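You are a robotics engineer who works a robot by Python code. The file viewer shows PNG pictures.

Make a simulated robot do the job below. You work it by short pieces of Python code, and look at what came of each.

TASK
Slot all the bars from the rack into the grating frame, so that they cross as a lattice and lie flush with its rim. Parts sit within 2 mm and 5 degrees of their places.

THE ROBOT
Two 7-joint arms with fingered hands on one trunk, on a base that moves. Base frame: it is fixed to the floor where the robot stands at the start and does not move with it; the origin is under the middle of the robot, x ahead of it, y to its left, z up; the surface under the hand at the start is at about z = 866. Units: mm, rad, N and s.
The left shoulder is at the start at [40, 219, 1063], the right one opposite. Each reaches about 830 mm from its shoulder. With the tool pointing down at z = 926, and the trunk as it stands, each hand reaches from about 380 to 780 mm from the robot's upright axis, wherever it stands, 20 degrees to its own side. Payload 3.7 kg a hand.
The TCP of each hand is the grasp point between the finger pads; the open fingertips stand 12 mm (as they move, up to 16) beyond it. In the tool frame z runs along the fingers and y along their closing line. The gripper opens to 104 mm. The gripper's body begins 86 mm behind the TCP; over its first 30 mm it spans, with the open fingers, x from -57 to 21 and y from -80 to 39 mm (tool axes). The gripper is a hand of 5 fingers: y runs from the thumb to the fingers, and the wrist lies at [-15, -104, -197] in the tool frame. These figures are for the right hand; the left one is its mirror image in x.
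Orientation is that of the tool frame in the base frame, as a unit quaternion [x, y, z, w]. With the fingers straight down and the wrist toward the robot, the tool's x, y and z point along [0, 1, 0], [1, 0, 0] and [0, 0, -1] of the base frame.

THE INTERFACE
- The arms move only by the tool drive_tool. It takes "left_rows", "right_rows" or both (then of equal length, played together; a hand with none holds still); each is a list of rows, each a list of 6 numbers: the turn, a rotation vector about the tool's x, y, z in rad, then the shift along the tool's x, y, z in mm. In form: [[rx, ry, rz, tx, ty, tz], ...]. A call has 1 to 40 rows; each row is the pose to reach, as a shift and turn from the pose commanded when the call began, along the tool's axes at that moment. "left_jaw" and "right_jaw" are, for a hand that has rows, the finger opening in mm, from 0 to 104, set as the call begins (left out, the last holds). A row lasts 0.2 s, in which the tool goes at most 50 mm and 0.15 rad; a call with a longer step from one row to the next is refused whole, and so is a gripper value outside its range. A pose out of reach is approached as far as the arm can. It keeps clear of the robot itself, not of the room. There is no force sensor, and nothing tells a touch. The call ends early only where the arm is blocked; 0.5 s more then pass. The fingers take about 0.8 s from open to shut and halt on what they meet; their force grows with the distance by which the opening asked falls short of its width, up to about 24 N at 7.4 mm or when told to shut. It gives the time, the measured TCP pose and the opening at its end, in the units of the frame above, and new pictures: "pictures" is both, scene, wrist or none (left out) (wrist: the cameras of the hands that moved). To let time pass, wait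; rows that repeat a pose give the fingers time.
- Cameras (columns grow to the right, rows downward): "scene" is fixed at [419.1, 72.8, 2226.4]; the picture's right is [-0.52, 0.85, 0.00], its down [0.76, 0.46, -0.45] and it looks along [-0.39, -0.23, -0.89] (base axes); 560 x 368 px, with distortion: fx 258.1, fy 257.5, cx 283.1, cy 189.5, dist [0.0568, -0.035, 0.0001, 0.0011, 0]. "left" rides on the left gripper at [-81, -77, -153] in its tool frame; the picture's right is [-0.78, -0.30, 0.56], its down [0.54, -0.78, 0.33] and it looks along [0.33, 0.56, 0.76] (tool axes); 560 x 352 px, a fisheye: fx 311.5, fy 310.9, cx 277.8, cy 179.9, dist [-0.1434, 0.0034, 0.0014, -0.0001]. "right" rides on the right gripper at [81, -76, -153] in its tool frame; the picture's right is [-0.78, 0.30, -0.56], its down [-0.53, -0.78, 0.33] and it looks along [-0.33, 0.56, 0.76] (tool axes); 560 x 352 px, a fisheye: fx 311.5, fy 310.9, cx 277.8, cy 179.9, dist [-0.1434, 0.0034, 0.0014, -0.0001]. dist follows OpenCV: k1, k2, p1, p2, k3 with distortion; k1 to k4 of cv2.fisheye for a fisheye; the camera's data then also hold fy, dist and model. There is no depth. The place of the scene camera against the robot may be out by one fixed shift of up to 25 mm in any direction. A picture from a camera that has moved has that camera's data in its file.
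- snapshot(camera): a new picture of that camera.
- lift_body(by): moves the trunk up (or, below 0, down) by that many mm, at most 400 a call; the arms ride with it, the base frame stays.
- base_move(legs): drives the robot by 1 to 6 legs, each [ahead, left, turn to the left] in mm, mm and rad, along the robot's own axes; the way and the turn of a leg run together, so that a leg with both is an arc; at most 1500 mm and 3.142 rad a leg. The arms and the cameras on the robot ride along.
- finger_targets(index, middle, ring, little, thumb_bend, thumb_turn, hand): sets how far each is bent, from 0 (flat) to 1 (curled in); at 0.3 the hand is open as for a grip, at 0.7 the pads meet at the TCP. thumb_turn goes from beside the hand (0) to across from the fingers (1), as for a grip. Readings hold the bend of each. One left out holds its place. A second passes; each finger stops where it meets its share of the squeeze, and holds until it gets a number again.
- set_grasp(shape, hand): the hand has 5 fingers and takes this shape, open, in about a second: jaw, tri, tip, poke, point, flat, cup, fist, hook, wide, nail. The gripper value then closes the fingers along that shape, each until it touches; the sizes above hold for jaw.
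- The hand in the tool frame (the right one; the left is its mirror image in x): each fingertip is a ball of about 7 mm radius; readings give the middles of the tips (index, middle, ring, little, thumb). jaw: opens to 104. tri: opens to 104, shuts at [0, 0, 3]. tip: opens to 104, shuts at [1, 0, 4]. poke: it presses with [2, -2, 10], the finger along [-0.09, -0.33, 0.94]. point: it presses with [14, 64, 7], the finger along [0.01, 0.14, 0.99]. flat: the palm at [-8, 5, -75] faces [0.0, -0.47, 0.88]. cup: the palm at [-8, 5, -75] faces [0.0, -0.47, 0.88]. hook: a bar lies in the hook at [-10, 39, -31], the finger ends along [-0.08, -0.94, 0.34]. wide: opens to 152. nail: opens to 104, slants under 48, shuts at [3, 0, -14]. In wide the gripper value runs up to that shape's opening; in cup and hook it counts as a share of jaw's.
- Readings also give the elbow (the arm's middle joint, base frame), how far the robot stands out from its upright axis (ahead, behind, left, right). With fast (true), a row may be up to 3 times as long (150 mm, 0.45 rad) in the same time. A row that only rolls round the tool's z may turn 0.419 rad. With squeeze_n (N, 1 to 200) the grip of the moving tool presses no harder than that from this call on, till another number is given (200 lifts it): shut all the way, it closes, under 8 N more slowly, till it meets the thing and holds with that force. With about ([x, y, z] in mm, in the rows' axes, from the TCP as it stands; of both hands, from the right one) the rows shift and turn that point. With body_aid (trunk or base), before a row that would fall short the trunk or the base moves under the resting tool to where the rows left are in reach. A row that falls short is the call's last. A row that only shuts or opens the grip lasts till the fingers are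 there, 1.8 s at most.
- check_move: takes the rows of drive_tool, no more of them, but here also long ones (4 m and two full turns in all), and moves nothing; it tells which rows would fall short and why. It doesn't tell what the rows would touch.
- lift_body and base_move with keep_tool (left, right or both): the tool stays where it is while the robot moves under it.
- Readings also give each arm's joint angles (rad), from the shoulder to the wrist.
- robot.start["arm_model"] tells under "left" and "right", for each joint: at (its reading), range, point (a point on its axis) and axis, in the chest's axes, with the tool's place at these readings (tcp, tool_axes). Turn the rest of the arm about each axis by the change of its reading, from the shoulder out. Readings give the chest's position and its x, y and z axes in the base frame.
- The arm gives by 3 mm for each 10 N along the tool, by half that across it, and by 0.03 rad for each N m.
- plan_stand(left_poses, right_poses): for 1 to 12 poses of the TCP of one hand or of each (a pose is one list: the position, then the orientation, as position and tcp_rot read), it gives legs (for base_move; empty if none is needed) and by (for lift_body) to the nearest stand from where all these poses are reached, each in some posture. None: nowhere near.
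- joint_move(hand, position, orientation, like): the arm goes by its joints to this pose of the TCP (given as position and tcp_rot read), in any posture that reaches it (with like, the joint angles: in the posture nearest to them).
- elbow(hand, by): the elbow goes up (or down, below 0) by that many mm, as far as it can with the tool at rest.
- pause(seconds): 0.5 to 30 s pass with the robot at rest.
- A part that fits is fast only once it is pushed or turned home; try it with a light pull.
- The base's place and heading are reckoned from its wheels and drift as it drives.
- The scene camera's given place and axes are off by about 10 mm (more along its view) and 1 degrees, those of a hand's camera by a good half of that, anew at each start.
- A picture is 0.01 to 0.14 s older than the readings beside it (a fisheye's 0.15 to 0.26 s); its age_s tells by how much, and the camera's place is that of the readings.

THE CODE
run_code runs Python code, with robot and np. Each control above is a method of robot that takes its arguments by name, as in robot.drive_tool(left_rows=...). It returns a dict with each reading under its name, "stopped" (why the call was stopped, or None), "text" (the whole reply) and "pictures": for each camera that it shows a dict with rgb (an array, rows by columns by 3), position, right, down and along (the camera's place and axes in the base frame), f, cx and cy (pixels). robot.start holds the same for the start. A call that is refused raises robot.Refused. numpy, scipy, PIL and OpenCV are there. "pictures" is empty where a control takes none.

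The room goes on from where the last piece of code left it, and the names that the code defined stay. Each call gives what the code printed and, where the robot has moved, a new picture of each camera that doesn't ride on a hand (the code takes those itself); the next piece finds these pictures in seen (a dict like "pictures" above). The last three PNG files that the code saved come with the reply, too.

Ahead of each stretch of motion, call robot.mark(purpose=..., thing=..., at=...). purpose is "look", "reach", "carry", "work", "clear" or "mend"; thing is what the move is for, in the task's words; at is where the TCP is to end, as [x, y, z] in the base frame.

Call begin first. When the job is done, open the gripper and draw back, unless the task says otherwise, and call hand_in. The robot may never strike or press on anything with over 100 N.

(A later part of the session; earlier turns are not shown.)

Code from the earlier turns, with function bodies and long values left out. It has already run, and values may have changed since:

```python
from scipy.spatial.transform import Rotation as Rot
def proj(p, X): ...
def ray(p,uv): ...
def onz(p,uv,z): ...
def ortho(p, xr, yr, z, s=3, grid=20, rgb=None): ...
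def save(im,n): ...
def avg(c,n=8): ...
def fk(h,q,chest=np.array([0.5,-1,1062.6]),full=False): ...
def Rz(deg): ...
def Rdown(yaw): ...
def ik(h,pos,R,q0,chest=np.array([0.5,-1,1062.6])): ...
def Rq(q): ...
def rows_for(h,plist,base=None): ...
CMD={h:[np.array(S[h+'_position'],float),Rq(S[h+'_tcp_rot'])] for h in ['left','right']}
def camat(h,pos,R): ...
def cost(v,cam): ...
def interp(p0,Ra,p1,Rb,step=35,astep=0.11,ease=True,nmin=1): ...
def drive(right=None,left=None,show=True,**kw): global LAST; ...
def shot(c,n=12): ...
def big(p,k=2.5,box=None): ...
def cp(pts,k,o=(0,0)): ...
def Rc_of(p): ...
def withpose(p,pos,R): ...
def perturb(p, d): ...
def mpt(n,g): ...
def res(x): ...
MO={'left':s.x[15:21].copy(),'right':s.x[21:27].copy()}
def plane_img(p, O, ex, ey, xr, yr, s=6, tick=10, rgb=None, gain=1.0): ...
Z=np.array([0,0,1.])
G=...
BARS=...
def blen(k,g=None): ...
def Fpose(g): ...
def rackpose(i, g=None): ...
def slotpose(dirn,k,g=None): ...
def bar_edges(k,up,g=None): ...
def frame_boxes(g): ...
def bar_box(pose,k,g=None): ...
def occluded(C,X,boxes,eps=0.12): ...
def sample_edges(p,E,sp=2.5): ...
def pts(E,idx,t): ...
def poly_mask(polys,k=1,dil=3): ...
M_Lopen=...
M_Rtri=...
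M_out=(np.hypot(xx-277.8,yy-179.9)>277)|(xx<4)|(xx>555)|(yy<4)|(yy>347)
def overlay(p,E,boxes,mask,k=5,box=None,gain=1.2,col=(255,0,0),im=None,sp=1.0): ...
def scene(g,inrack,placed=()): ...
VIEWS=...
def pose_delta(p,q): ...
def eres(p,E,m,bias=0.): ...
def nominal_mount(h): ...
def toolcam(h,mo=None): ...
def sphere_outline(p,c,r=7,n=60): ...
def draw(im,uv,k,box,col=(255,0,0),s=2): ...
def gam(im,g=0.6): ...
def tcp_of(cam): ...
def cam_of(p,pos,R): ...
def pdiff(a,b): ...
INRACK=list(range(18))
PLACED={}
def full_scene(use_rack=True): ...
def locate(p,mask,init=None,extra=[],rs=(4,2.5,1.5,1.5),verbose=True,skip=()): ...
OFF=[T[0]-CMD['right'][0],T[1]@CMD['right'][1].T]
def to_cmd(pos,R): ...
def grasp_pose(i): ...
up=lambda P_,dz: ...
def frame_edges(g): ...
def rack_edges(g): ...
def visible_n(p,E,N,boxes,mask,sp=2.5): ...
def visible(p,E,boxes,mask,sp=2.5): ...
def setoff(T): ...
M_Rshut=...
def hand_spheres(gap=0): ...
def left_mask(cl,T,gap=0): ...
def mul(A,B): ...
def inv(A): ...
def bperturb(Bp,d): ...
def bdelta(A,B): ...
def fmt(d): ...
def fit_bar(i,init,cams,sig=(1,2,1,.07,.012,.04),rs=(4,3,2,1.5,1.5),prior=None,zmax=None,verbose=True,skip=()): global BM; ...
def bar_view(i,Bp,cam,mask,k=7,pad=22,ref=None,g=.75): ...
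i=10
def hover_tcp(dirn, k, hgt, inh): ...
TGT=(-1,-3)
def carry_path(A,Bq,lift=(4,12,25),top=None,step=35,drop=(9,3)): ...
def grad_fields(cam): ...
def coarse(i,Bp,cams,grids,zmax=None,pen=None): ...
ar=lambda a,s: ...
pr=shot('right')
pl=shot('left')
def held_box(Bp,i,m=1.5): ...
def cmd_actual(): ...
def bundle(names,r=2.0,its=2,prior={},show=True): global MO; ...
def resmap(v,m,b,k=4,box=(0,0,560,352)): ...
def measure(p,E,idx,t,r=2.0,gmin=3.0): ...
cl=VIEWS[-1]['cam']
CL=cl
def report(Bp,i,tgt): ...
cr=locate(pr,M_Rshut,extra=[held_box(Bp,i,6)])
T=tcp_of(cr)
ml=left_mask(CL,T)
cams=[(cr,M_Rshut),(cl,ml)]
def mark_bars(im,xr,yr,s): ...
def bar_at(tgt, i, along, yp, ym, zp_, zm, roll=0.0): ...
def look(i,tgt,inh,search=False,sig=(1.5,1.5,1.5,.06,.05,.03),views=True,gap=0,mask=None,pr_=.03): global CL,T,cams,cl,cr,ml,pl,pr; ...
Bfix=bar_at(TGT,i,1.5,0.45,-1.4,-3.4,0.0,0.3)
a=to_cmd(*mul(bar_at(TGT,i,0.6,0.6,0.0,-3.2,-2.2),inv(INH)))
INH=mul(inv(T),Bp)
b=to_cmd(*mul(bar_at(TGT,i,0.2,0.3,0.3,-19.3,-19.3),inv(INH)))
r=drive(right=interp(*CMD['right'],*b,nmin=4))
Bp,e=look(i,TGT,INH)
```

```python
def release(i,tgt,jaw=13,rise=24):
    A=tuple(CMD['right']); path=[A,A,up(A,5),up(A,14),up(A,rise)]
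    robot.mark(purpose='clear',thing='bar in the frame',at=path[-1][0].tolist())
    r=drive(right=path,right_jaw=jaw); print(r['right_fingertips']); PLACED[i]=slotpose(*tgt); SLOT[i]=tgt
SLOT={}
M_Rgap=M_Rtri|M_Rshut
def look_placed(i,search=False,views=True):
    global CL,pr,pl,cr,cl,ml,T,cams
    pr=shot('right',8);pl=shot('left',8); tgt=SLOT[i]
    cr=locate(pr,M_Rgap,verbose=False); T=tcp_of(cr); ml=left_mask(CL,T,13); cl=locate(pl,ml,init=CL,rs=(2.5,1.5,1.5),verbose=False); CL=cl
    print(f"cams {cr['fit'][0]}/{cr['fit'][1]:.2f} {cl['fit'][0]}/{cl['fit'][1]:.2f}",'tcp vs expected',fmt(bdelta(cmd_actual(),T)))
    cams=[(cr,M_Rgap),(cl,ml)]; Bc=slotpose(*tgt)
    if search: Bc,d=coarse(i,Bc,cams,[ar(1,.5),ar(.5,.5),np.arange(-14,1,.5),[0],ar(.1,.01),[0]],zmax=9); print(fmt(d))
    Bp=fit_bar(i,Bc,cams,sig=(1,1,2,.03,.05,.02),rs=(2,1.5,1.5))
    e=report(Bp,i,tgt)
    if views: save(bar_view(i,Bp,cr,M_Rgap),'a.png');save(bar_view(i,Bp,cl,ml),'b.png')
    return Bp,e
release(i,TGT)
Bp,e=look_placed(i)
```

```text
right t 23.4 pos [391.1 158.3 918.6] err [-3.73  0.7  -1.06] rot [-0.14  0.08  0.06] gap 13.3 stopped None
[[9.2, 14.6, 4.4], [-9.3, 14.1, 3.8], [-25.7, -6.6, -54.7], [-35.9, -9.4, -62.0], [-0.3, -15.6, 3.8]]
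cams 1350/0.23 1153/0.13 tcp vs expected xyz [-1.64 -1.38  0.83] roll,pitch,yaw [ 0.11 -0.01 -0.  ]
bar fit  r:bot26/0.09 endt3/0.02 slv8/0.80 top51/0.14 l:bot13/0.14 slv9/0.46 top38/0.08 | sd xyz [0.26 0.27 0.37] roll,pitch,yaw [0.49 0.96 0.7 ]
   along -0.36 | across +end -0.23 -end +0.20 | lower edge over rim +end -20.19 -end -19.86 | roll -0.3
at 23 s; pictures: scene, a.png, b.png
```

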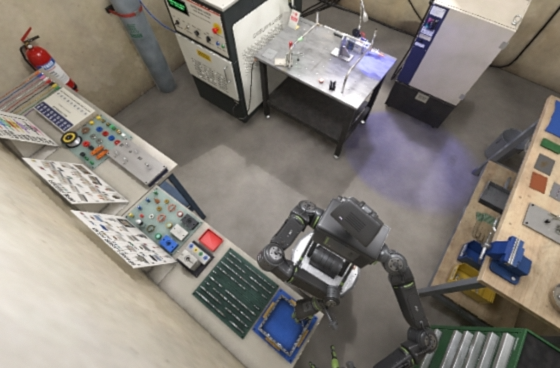

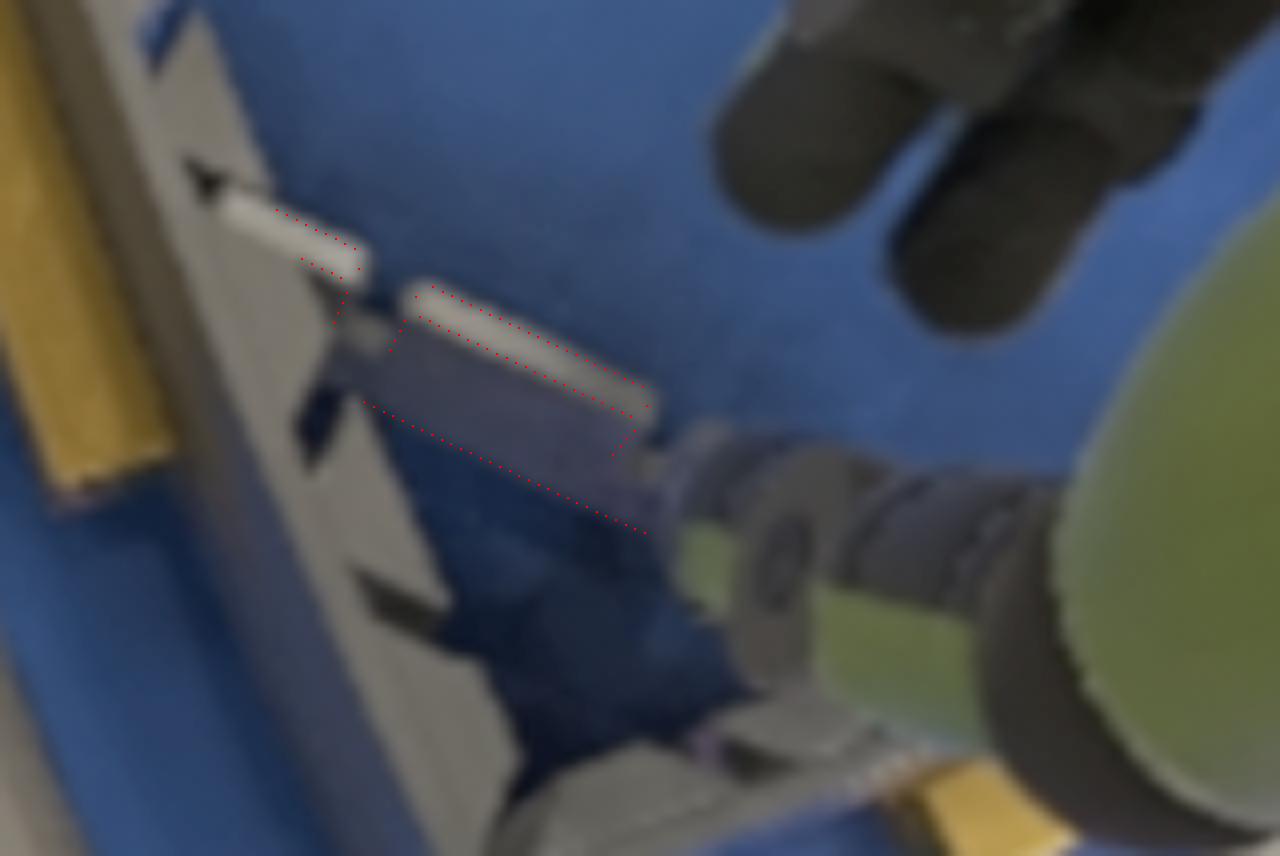

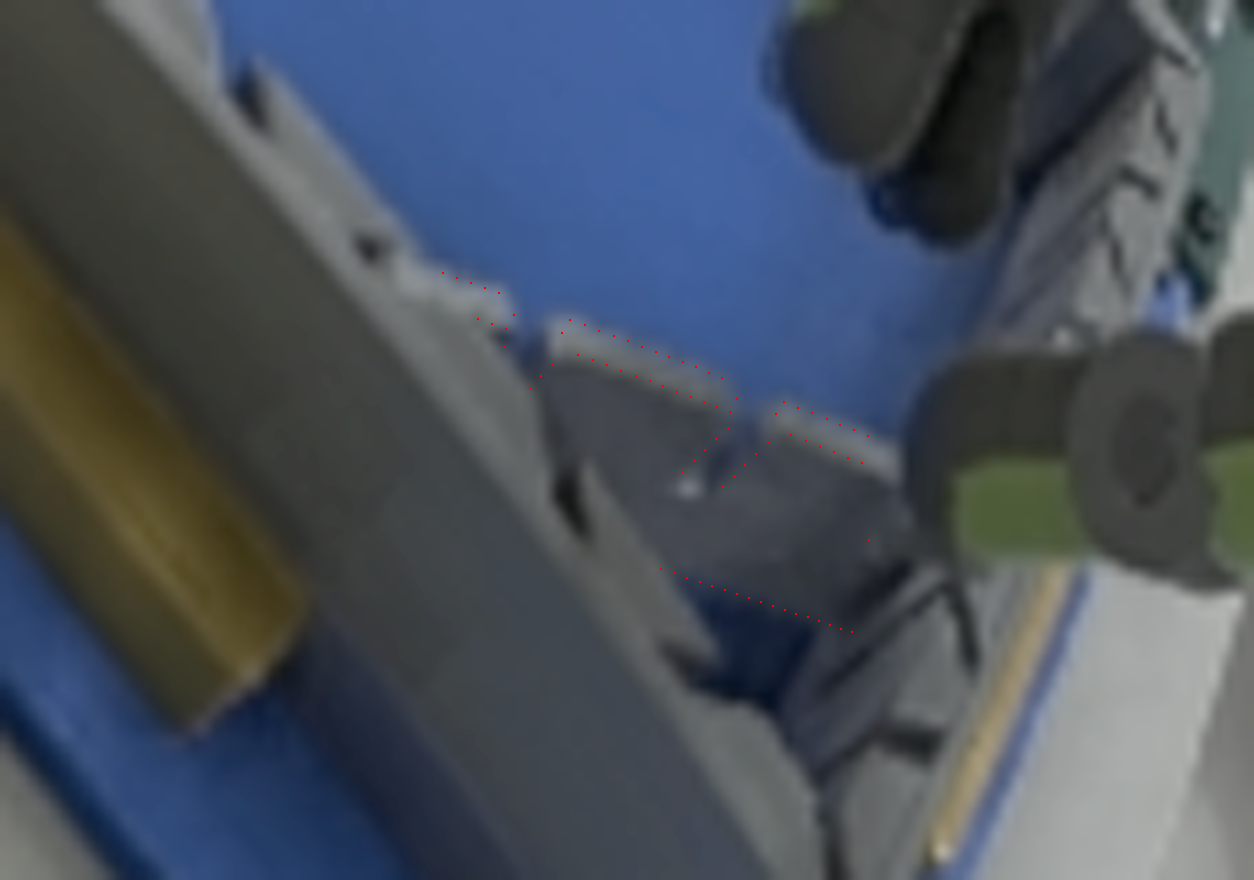

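```python
G['sn']=4.0
def bar_edges(k,up,g=None):
    g=g or G; L=blen(k,g)/2;t=g['bt']/2;h=g['bh'];s=g['sw']/2;s2=g['sn']/2;n=4-abs(k)
    xs=np.arange(-n,n+1)*g['pitch']; cuts=np.r_[-L,np.c_[xs-s,xs+s].ravel(),L].reshape(-1,2); whole=[(-L,L)]
    B=[]
    for y in (-t,t):
        for a,b in (cuts if up else whole): B.append(('top',(a+.5,y,0),(b-.5,y,0)))
        for a,b in (whole if up else cuts): B.append(('bot',(a+.8,y,h),(b-.8,y,h)))
        for x in (-L,L): B.append(('endv',(x,y,1),(x,y,h-1.5)))
        for x in np.r_[xs-s2,xs+s2]: B.append(('slv',(x,y,2.5 if up else h/2+1.5),(x,y,h/2-1 if up else h-2)))
    for x in (cuts.ravel() if up else (-L,L)): B.append(('endt',(x,-t*.6,0),(x,t*.6,0)))
    return np.array([[b[1],b[2]] for b in B],float),[b[0] for b in B]
def _vis(p,E,boxes,mask,sp=2.5):
    sph=None
    if isinstance(mask,tuple): mask,sph=mask
    idx,t=sample_edges(p,E,sp); X=pts(E,idx,t); uv=proj(p,X)
    dd=X-p['position']; dn=np.linalg.norm(dd,axis=1); front=dd@p['along']>0.4*dn
    u=np.clip(uv[:,0].round().astype(int),0,559);v=np.clip(uv[:,1].round().astype(int),0,351)
    ok=front&~(M_out|mask)[v,u]; ok[ok]=~occluded(p['position'],X[ok],boxes)
    if sph is not None:
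        d=dd/dn[:,None]
        for c,r_ in sph:
            q=c-p['position']; tt=d@q; ok&=~((q@q-tt*tt<r_*r_)&(tt<dn))
    return idx[ok],t[ok]
M_Rthumb=poly_mask([[(642,615),(648,585),(668,570),(700,568),(760,578),(790,525),(870,470),(885,400),(875,330),(890,285),(930,265),(980,265),(1120,365),(1280,520),(1400,510),(1400,880),(1110,880),(1040,810),(1000,670),(880,690),(800,702),(740,680),(665,650)]],2.5,2)
def left_occ(T,gap=0): return (M_Lopen,[(T[0]+T[1]@c,r_+1) for c,r_ in hand_spheres(gap)])
for sn in (3.2,3.6,4.0,4.4):
    G['sn']=sn; Bq=fit_bar(i,Bp,cams,sig=(1,1,2,.03,.05,.02),rs=(1.5,1.5)); 
box=(150,150,330,260); save(gam(big(cr,8,box),.7),'a.png')
P_=slotpose(*TGT)
save(np.vstack([plane_img(c,P_[0]-P_[1][:,1]*1.5,-P_[1][:,0],Z,(-45,45),(-24,6),15,2,gain=2) for c in (cl,cr)]),'b.png')
```

```text
bar fit  r:bot26/0.08 endt3/0.13 slv7/0.27 top51/0.15 l:bot14/0.17 slv8/0.27 top38/0.07 | sd xyz [0.26 0.27 0.37] roll,pitch,yaw [0.49 0.96 0.69]
bar fit  r:bot26/0.07 endt3/0.20 slv7/0.36 top51/0.14 l:bot14/0.16 slv8/0.21 top38/0.09 | sd xyz [0.26 0.27 0.37] roll,pitch,yaw [0.49 0.95 0.69]
bar fit  r:bot26/0.08 endt3/0.14 slv6/0.26 top51/0.15 l:bot14/0.16 slv8/0.19 top38/0.08 | sd xyz [0.25 0.27 0.37] roll,pitch,yaw [0.49 0.95 0.69]
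bar fit  r:bot26/0.08 endt3/0.11 slv6/0.48 top51/0.14 l:bot14/0.16 slv7/0.26 top38/0.08 | sd xyz [0.26 0.27 0.37] roll,pitch,yaw [0.49 0.96 0.69]
at 23 s; pictures: a.png, b.png
```

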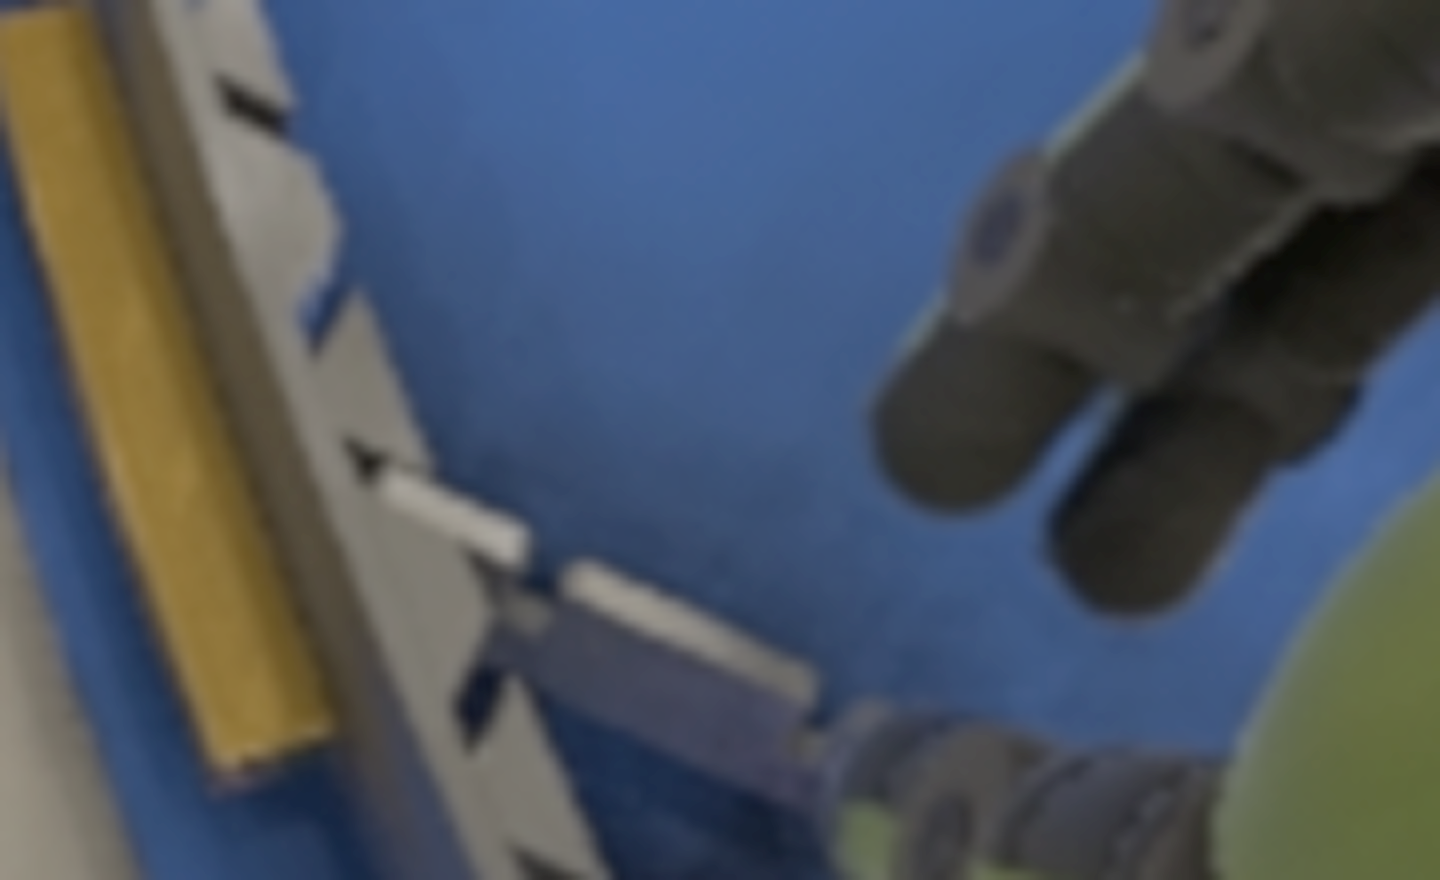

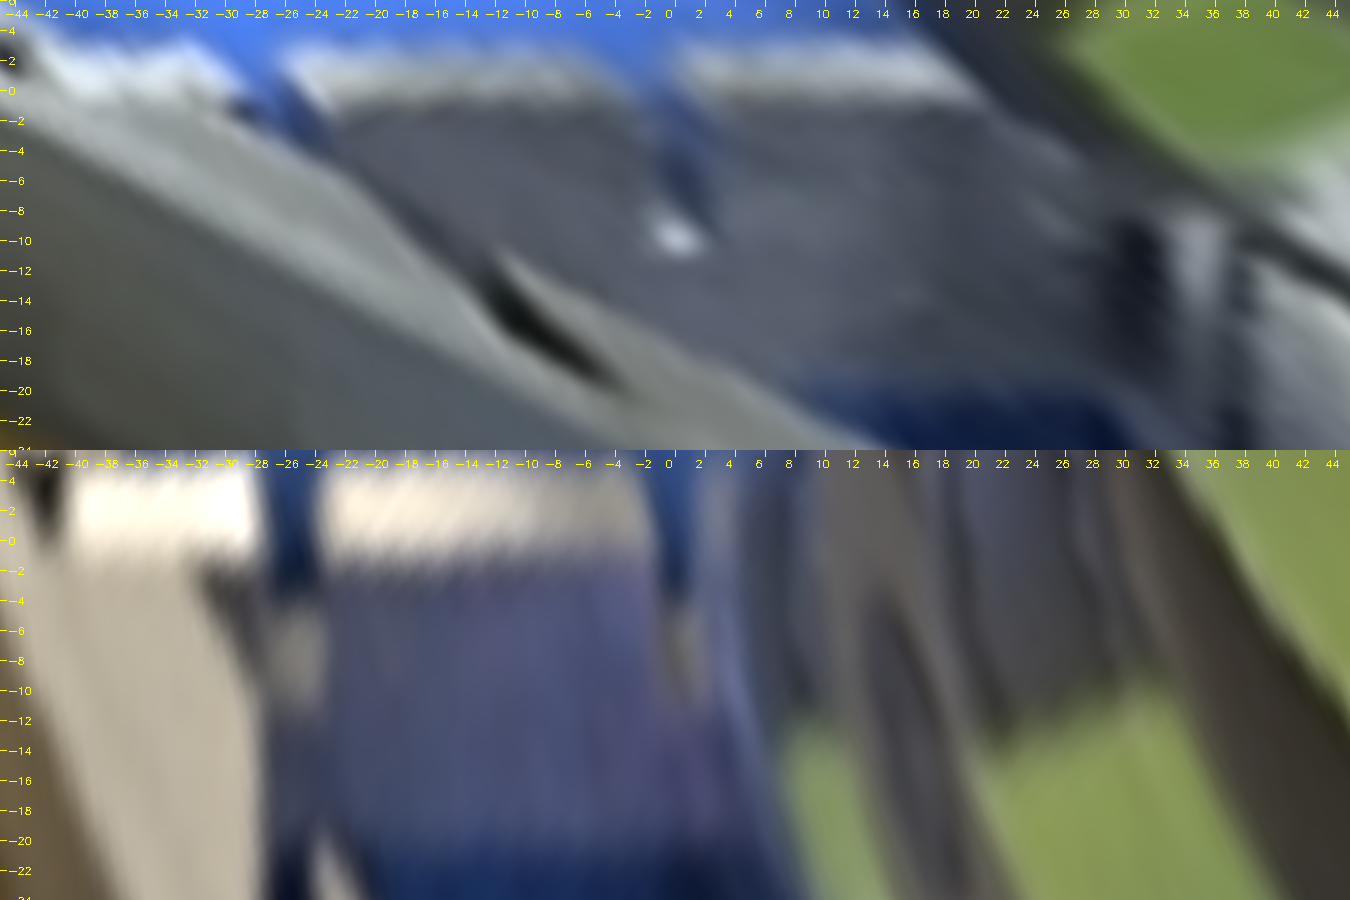

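```python
G['sn']=3.8
ROLL=5.2
def inh_nom(gx,gz=-0.3,gy=-0.3): return (np.array([gx,gy,gz]),Rot.from_rotvec([np.radians(ROLL),0,0]).as_matrix())
OFFS=[]
def add_off(tag,T,cmd=None):
    cmd=cmd or CMD['right']; OFFS.append((tag,cmd[0].copy(),T[0]-cmd[0],Rot.from_matrix(T[1]@cmd[1].T).as_rotvec()))
add_off('rack',tcp_of(VIEWS[6]['cam']),VIEWS[6]['raw']['cmd']); add_off('f-1',tcp_of(VIEWS[7]['cam']),VIEWS[7]['raw']['cmd'])
print(OFFS)
def use_off(tag,pos):
    L=[o for o in OFFS if o[0]==tag] or OFFS
    w=np.array([1/(60**2+np.sum((o[1]-pos)[:2]**2))**1.5 for o in L]); w/=w.sum()
    OFF[0]=sum(a*o[2] for a,o in zip(w,L)); OFF[1]=Rot.from_rotvec(sum(a*o[3] for a,o in zip(w,L))).as_matrix()
NAME=lambda i:f"{blen(BARS[i][2]):.0f} mm notch-{'up' if BARS[i][3] else 'down'} bar"
def reach(i,inh,jaw=13):
    global pr,cr,T
    aim=mul(rackpose(i),inv(inh)); use_off('rack',aim[0]); gp=to_cmd(*aim)
    A=tuple(CMD['right']); b=up(gp,24); seg=interp(*A,*b,step=36,astep=.105); n=len(seg); top=max(A[0][2],924)
    path=[(np.array([p[0],p[1],max(p[2],top+4-(top+4-b[0][2])*max(0,((j+1)/n-.65)/.35)**2) if j<n-1 else p[2]]),R) for j,(p,R) in enumerate(seg)]
    path+=[up(gp,11),up(gp,3),gp]
    ck=robot.check_move(right_rows=rows_for('right',path))['text']
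    if not ck.startswith('every row'): print(ck); raise RuntimeError('reach')
    robot.mark(purpose='reach',thing=NAME(i)+' in the rack',at=gp[0].tolist())
    r=drive(right=path,**({} if abs(LAST['right_finger_gap']-jaw)<3 else dict(right_jaw=jaw)))
    pr=shot('right',6); cr=locate(pr,M_Rgap,verbose=False); T=tcp_of(cr); add_off('rack',T); setoff(T)
    d=bdelta(aim,T); print(f"cam {cr['fit'][0]}/{cr['fit'][1]:.2f}",'tcp vs aim',fmt(d),r['right_fingertips'][:2],r['right_fingertips'][4])
    E,N,B=full_scene(); save(overlay(cr,E,B,M_Rgap,4,(110,100,410,340),sp=3),'c.png')
    return d
i=8; TGT=(-1,-4); INH=inh_nom(3.5)
d=reach(i,INH)
```

```text
[('rack', array([428.983, -73.05 , 888.277]), array([ 2.035, -0.779, -0.474]), array([-0.004,  0.001,  0.005])), ('f-1', array([395.675, 158.155, 924.922]), array([ 1.424, -1.384, -1.064]), array([-0.002,  0.002,  0.001]))]
right t 25.9 pos [459.6 -49.3 885.9] err [-1.62 -0.22 -1.06] rot [-0.09 -0.03  0.28] gap 13.3 stopped None
cam 1597/0.21 tcp vs aim xyz [-0.92 -0.77 -2.75] roll,pitch,yaw [-0.11  0.19  0.02] [[9.2, 14.6, 4.4], [-9.3, 14.1, 3.8]] [-0.3, -15.6, 3.8]
at 26 s; pictures: scene, c.png
```

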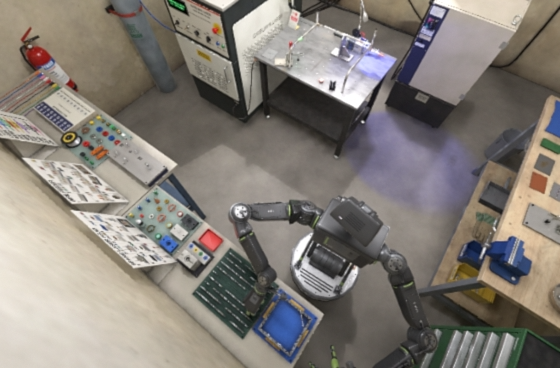

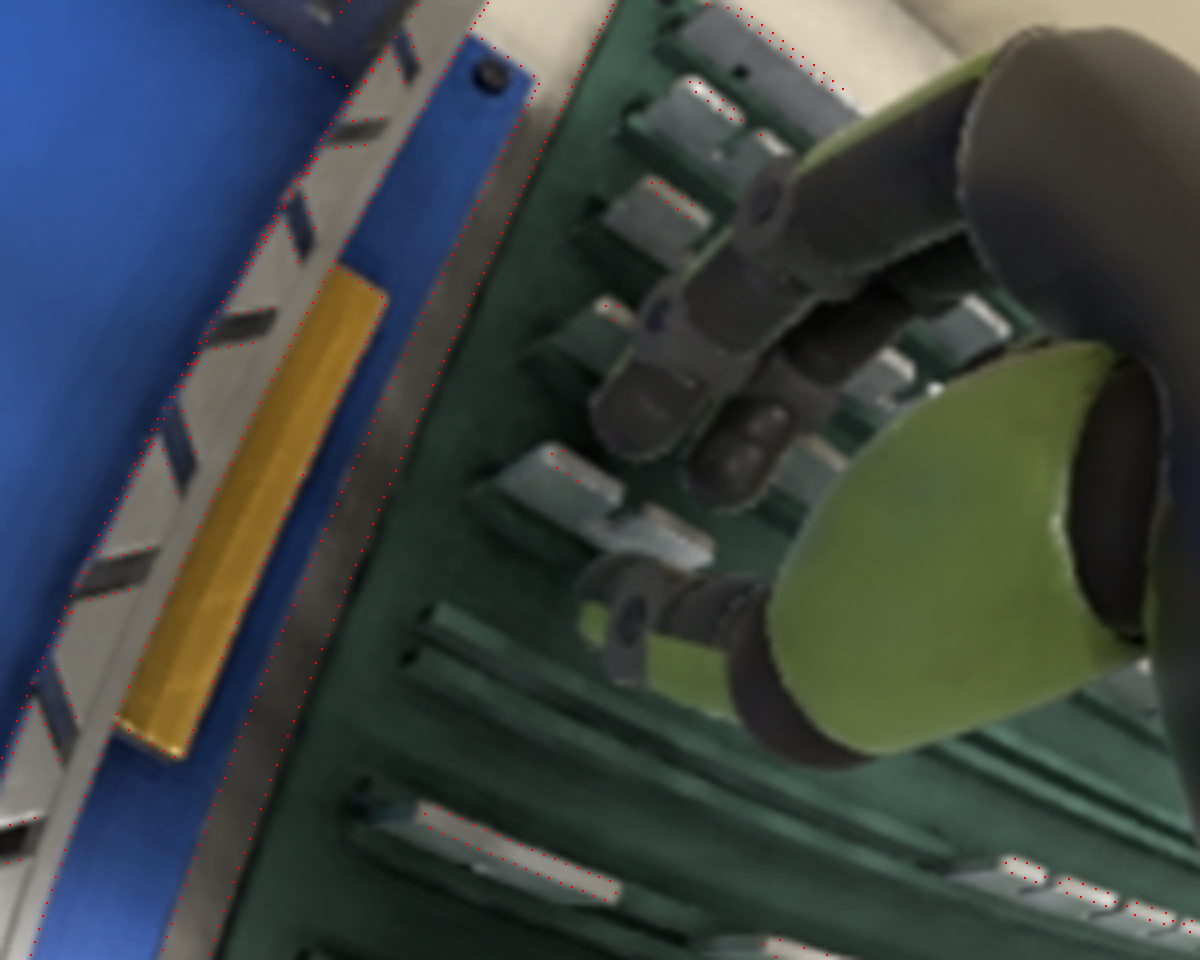

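```python
print(pr['position'],cr['position'],pose_delta(perturb(pr,MO['right']),cr), LAST['chest position'],LAST['right_joint angles'])
print(tcp_of(perturb(pr,MO['right']))[0],T[0],CMD['right'][0])
pl=shot('left',8); cl=locate(pl,left_mask(CL,T,13),init=CL)
box=(455,45,515,105); a=gam(big(pl,16,box),.7)
for c in [LAST['right_fingertips'][j] for j in (0,1,4)]: draw(a,sphere_outline(cl,T[0]+T[1]@c,6.5),16,box)
save(a,'a.png')
E,N,B=full_scene(); save(overlay(cr,E,B,M_Rgap,3,(0,0,480,352),sp=1.5),'b.png')
save(overlay(cr,E,B,M_out,9,(200,90,330,260),sp=1),'c.png')
```

```text
[ 376.    38.  1032.2] [ 377.199   32.625 1030.369] [ 1.654 -0.462 -0.603  0.001 -0.     0.   ] [-47.3, 158.1, 1062.1] [2.075, 0.874, -2.143, 2.08, -2.149, 1.075, -1.665]
[461.674 -49.966 887.543] [462.162 -50.692 889.152] [461.218 -49.083 886.955]
left fit n 1334 med 0.12 delta [ 0.49  -0.751  0.5   -0.001 -0.     0.   ]
at 26 s; pictures: a.png, b.png, c.png
```

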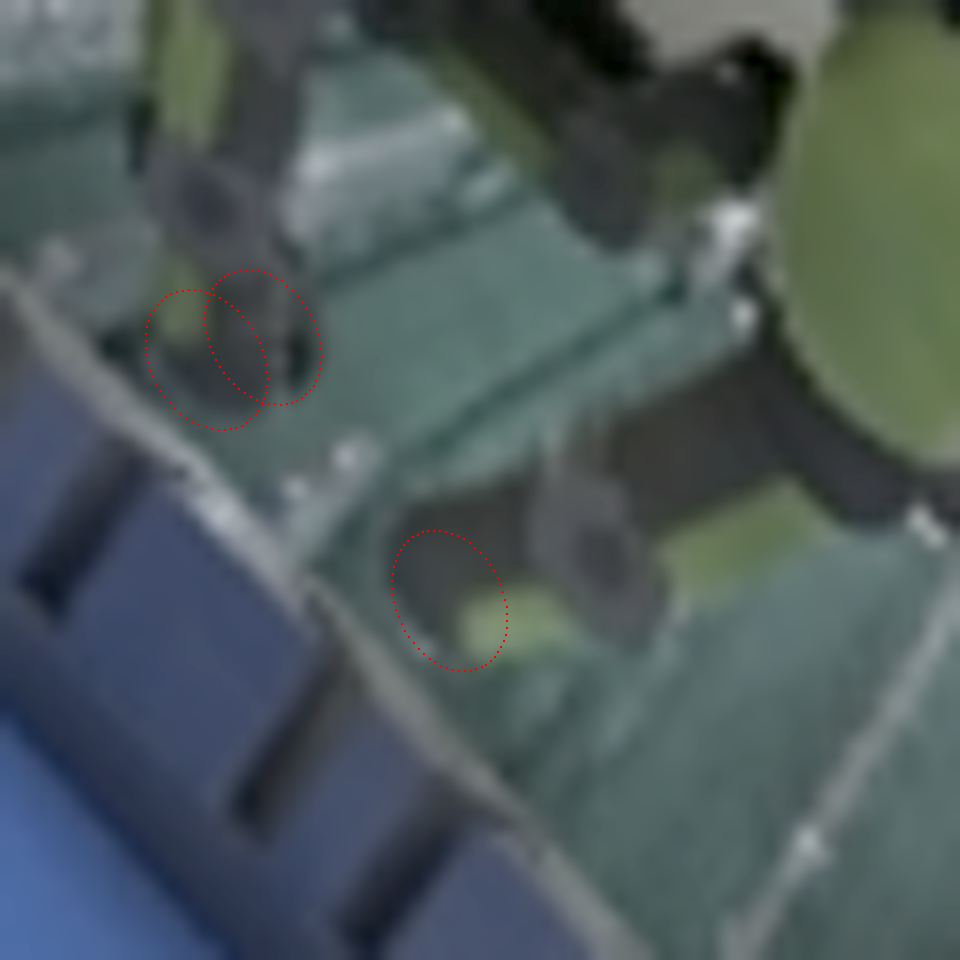

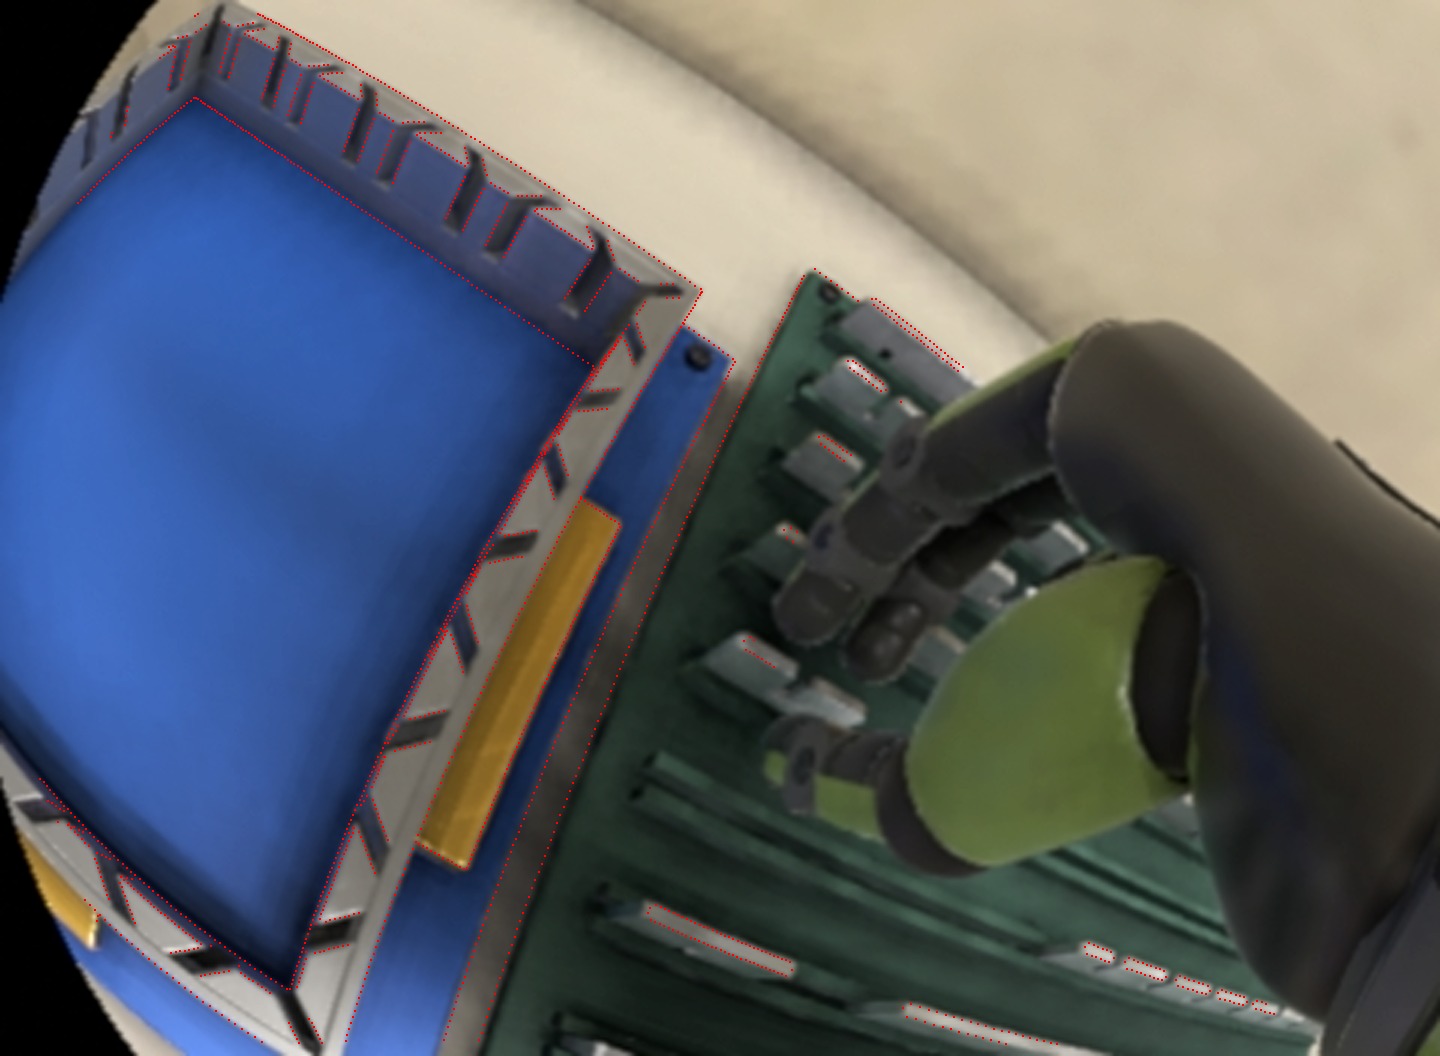

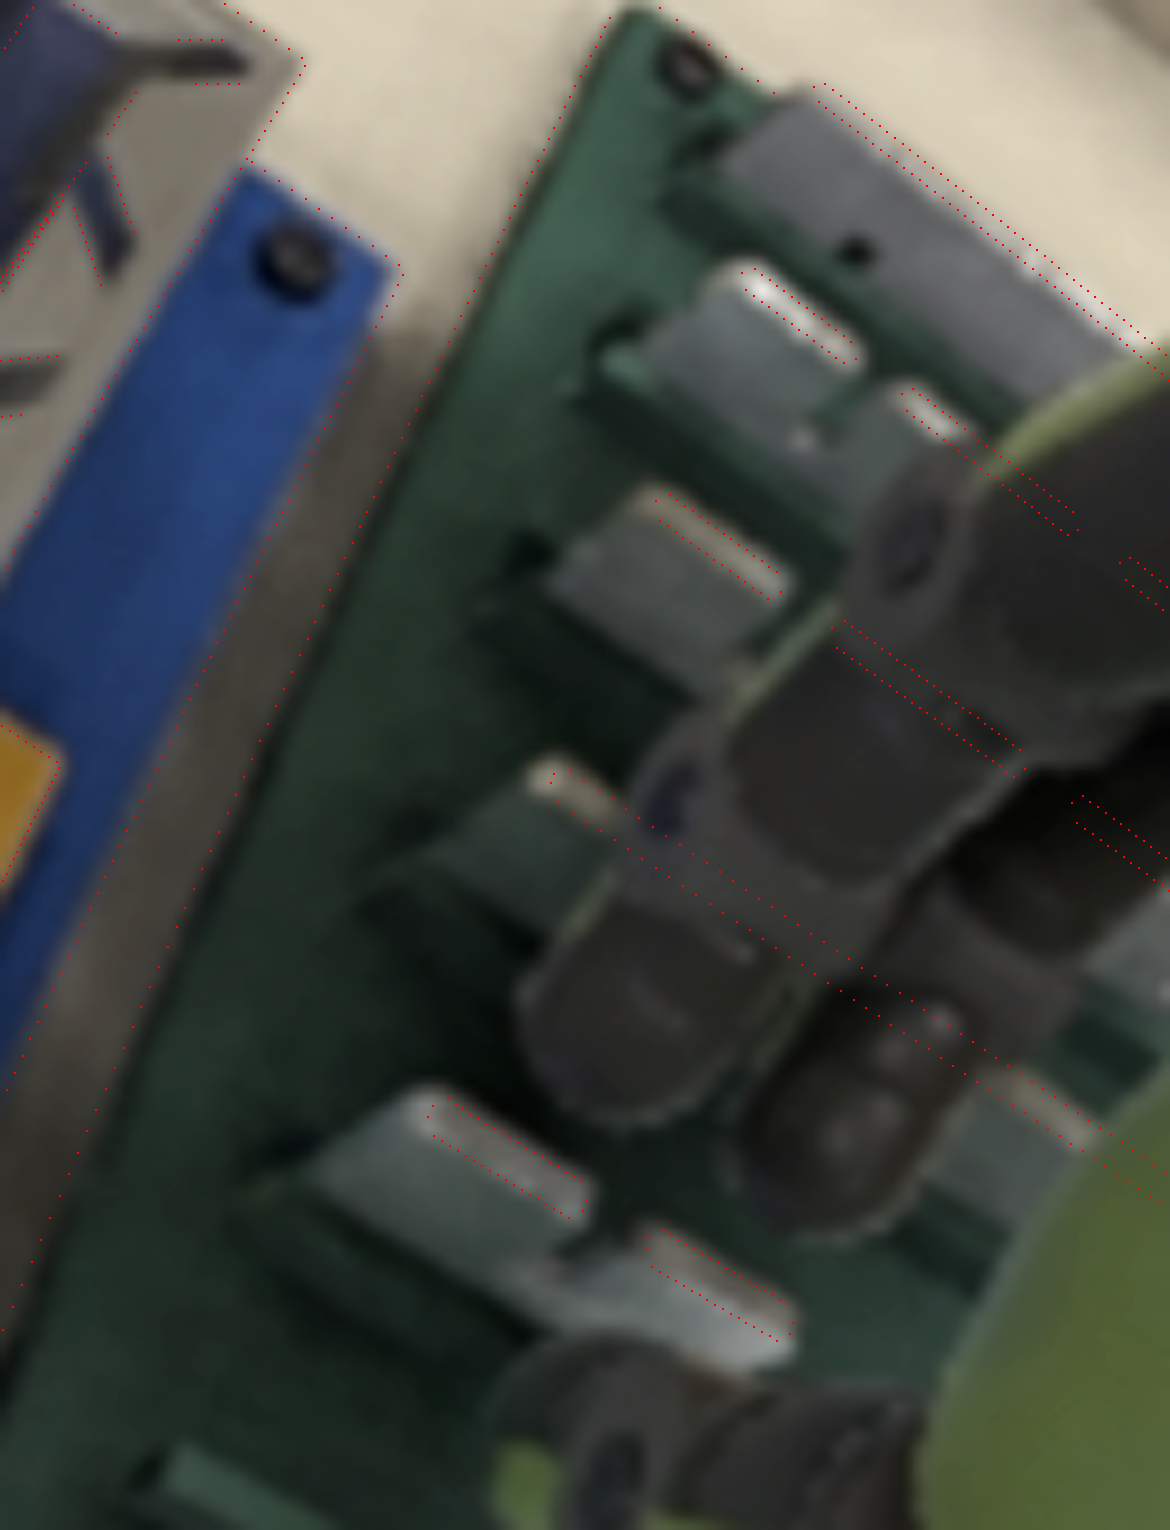

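```python
def inh_nom(gx,gz=-1.0,gy=-0.2): return (np.array([gx,gy,gz]),Rot.from_rotvec([np.radians(ROLL),0,0]).as_matrix())
def grasp(i,inh,n=2,sq=15):
    global pr,cr,T,INH
    aim=mul(rackpose(i),inv(inh)); gp=to_cmd(*aim)
    drive(right=interp(*CMD['right'],*gp,nmin=n,ease=True),show=False)
    r=drive(right=[gp],right_jaw=0,squeeze_n=sq)
    pr=shot('right',6); cr=locate(pr,M_Rshut,verbose=False); T=tcp_of(cr); setoff(T)
    print(f"cam {cr['fit'][0]}/{cr['fit'][1]:.2f}",'tcp vs aim',fmt(bdelta(aim,T)),r['right_fingertips'][:2],r['right_fingertips'][4])
    Bc,d=coarse(i,rackpose(i),[(cr,M_Rthumb)],[ar(1,.5),ar(2.5,.25),[0],[0],[0],ar(.01,.01)],zmax=3)
    Bp=fit_bar(i,Bc,[(cr,M_Rthumb)],sig=(.7,1.5,.3,.08,.005,.02),zmax=9,rs=(1.5,1.5),prior=rackpose(i))
    print('vs rack',fmt(bdelta(rackpose(i),Bp)),'| in hand',fmt(bdelta(T,Bp)))
    save(bar_view(i,Bp,cr,M_Rthumb),'c.png')
    m=bdelta(T,Bp); INH=(np.array([m[0],inh[0][1],m[2]]),inh[1])
INH=inh_nom(3.5); grasp(i,INH)
```

```text
right t 27.6 pos [459.6 -49.1 884.8] err [-2.67 -0.85  1.22] rot [0.1  0.01 0.27] gap 0.0 stopped None
cam 1581/0.22 tcp vs aim xyz [ 0.48 -0.65  1.55] roll,pitch,yaw [-0.05  0.2   0.05] [[9.2, 7.0, 4.6], [-8.3, 6.6, 4.1]] [0.2, -6.3, 3.0]
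bar fit  r:endt2/0.66 endv10/0.41 top22/0.56 | sd xyz [0.3  0.32 0.29] roll,pitch,yaw [3.86 0.29 1.08]
vs rack xyz [-0.06  1.05 -0.03] roll,pitch,yaw [-0.2   0.01  0.06] | in hand xyz [ 2.98  1.5  -2.48] roll,pitch,yaw [ 5.05 -0.2   0.01]
at 28 s; pictures: scene, c.png
```

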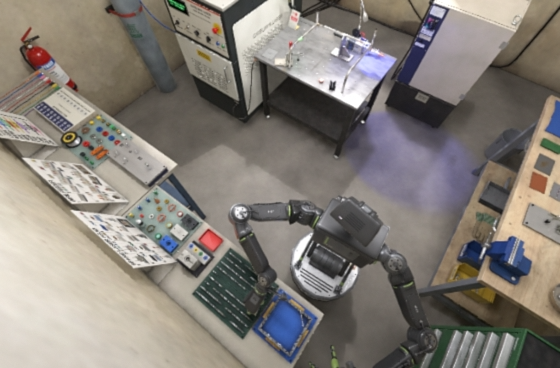

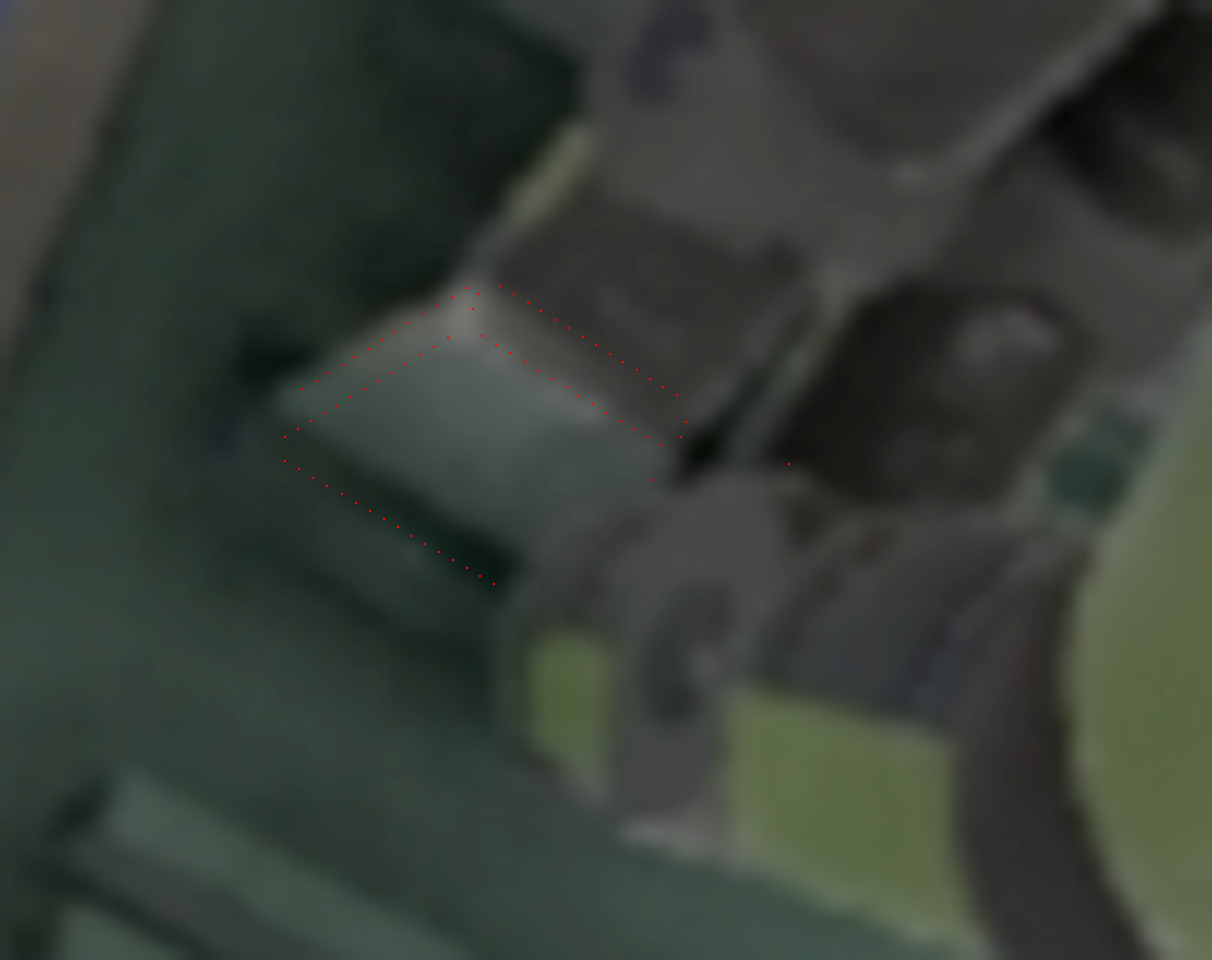

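```python
def look(i,tgt,inh,search=False,sig=(1.5,1.5,1.5,.06,.04,.03),views=True,pr_=.03,n=8):
    global CL,pr,pl,cr,cl,ml,T,cams
    pr=shot('right',n);pl=shot('left',n)
    Tg=cmd_actual(); T0=tcp_of(perturb(pr,MO['right']))
    cr=locate(pr,M_Rshut,extra=[held_box(mul(T0,inh),i,4)],verbose=False); T=tcp_of(cr)
    ml=left_mask(CL,T); cl=locate(pl,ml,init=CL,extra=[held_box(mul(T,inh),i,3)],rs=(2.5,1.5,1.5),verbose=False); CL=cl
    print(f"cams {cr['fit'][0]}/{cr['fit'][1]:.2f} {cl['fit'][0]}/{cl['fit'][1]:.2f}",'tcp vs expected',fmt(bdelta(Tg,T)))
    B0_=mul(T,inh); Bc=B0_; cams=[(cr,M_Rthumb),(cl,left_occ(T))]
    if search:
        Lr=41/max(41,blen(BARS[i][2])/2)
        Bc,d=coarse(i,B0_,cams,[ar(1,.5),ar(2.4,.4),ar(1.5,.5),ar(.09,.03),ar(pr_,pr_/3),ar(.03,.01*max(Lr,.5))]); print('coarse',fmt(d))
    Bp=fit_bar(i,Bc,cams,sig=sig,rs=(2,1.5,1.5),prior=B0_)
    print('in hand',fmt(bdelta(T,Bp))); e=report(Bp,i,tgt)
    if views: save(bar_view(i,Bp,*cams[0],ref=slotpose(*tgt)),'a.png');save(bar_view(i,Bp,*cams[1],ref=slotpose(*tgt)),'b.png')
    HIST.append(dict(i=i,cmd=(CMD['right'][0].copy(),CMD['right'][1].copy()),T=T,Bp=Bp,e=e,q=LAST['right_joint angles'],cr=cr,cl=cl))
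    return Bp,e
HIST=[]
def carry(i,tgt,h=7):
    global Bp,e
    tag='f%+d'%tgt[0] if tgt[0]>0 else 'f-1'
    aim=hover_tcp(*tgt,h,INH); use_off(tag,aim[0]); hp_=to_cmd(*aim)
    path=carry_path(CMD['right'],hp_,lift=(4,13,27,41),drop=(10,3))
    ck=robot.check_move(right_rows=rows_for('right',path))['text']
    if not ck.startswith('every row'): print(ck); raise RuntimeError('reach')
    if i in INRACK: INRACK.remove(i)
    robot.mark(purpose='carry',thing=NAME(i)+' to its pockets in the frame',at=(hp_[0]-[0,0,h+8]).tolist())
    r=drive(right=path); print(r['right_fingertips'][:2],r['right_fingertips'][4],r['right_joint angles'])
    Bp,e=look(i,tgt,INH,True); add_off(tag,T)
carry(i,TGT)
```

```text
right t 30.9 pos [377.9 179.3 921.9] err [-1.94 -0.43 -0.72] rot [-0.17  0.18  0.05] gap 0.0 stopped None
[[9.3, 5.9, 4.2], [-8.2, 6.4, 4.3]] [0.2, -6.3, 3.0] [1.988, -0.061, -1.817, 1.672, -1.613, 1.873, -0.66]
cams 1277/0.18 1053/0.14 tcp vs expected xyz [-1.19  0.08 -1.08] roll,pitch,yaw [-0.05  0.    0.04]
coarse xyz [ 1.   2.  -0.5] roll,pitch,yaw [ 1.72  0.   -1.15]
bar fit  r:bot14/0.11 endt2/0.70 endv18/0.11 slv2/0.31 top27/0.29 l:bot9/0.14 endv24/0.10 slv3/0.19 top13/0.59 | sd xyz [0.29 0.4  0.47] roll,pitch,yaw [0.56 1.02 1.01]
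in hand xyz [ 3.88  1.96 -2.81] roll,pitch,yaw [ 6.65 -1.37 -0.97]
   along -0.78 | across +end +1.38 -end +1.85 | lower edge over rim +end 8.26 -end 8.99 | roll +1.4
at 31 s; pictures: scene, a.png, b.png
```

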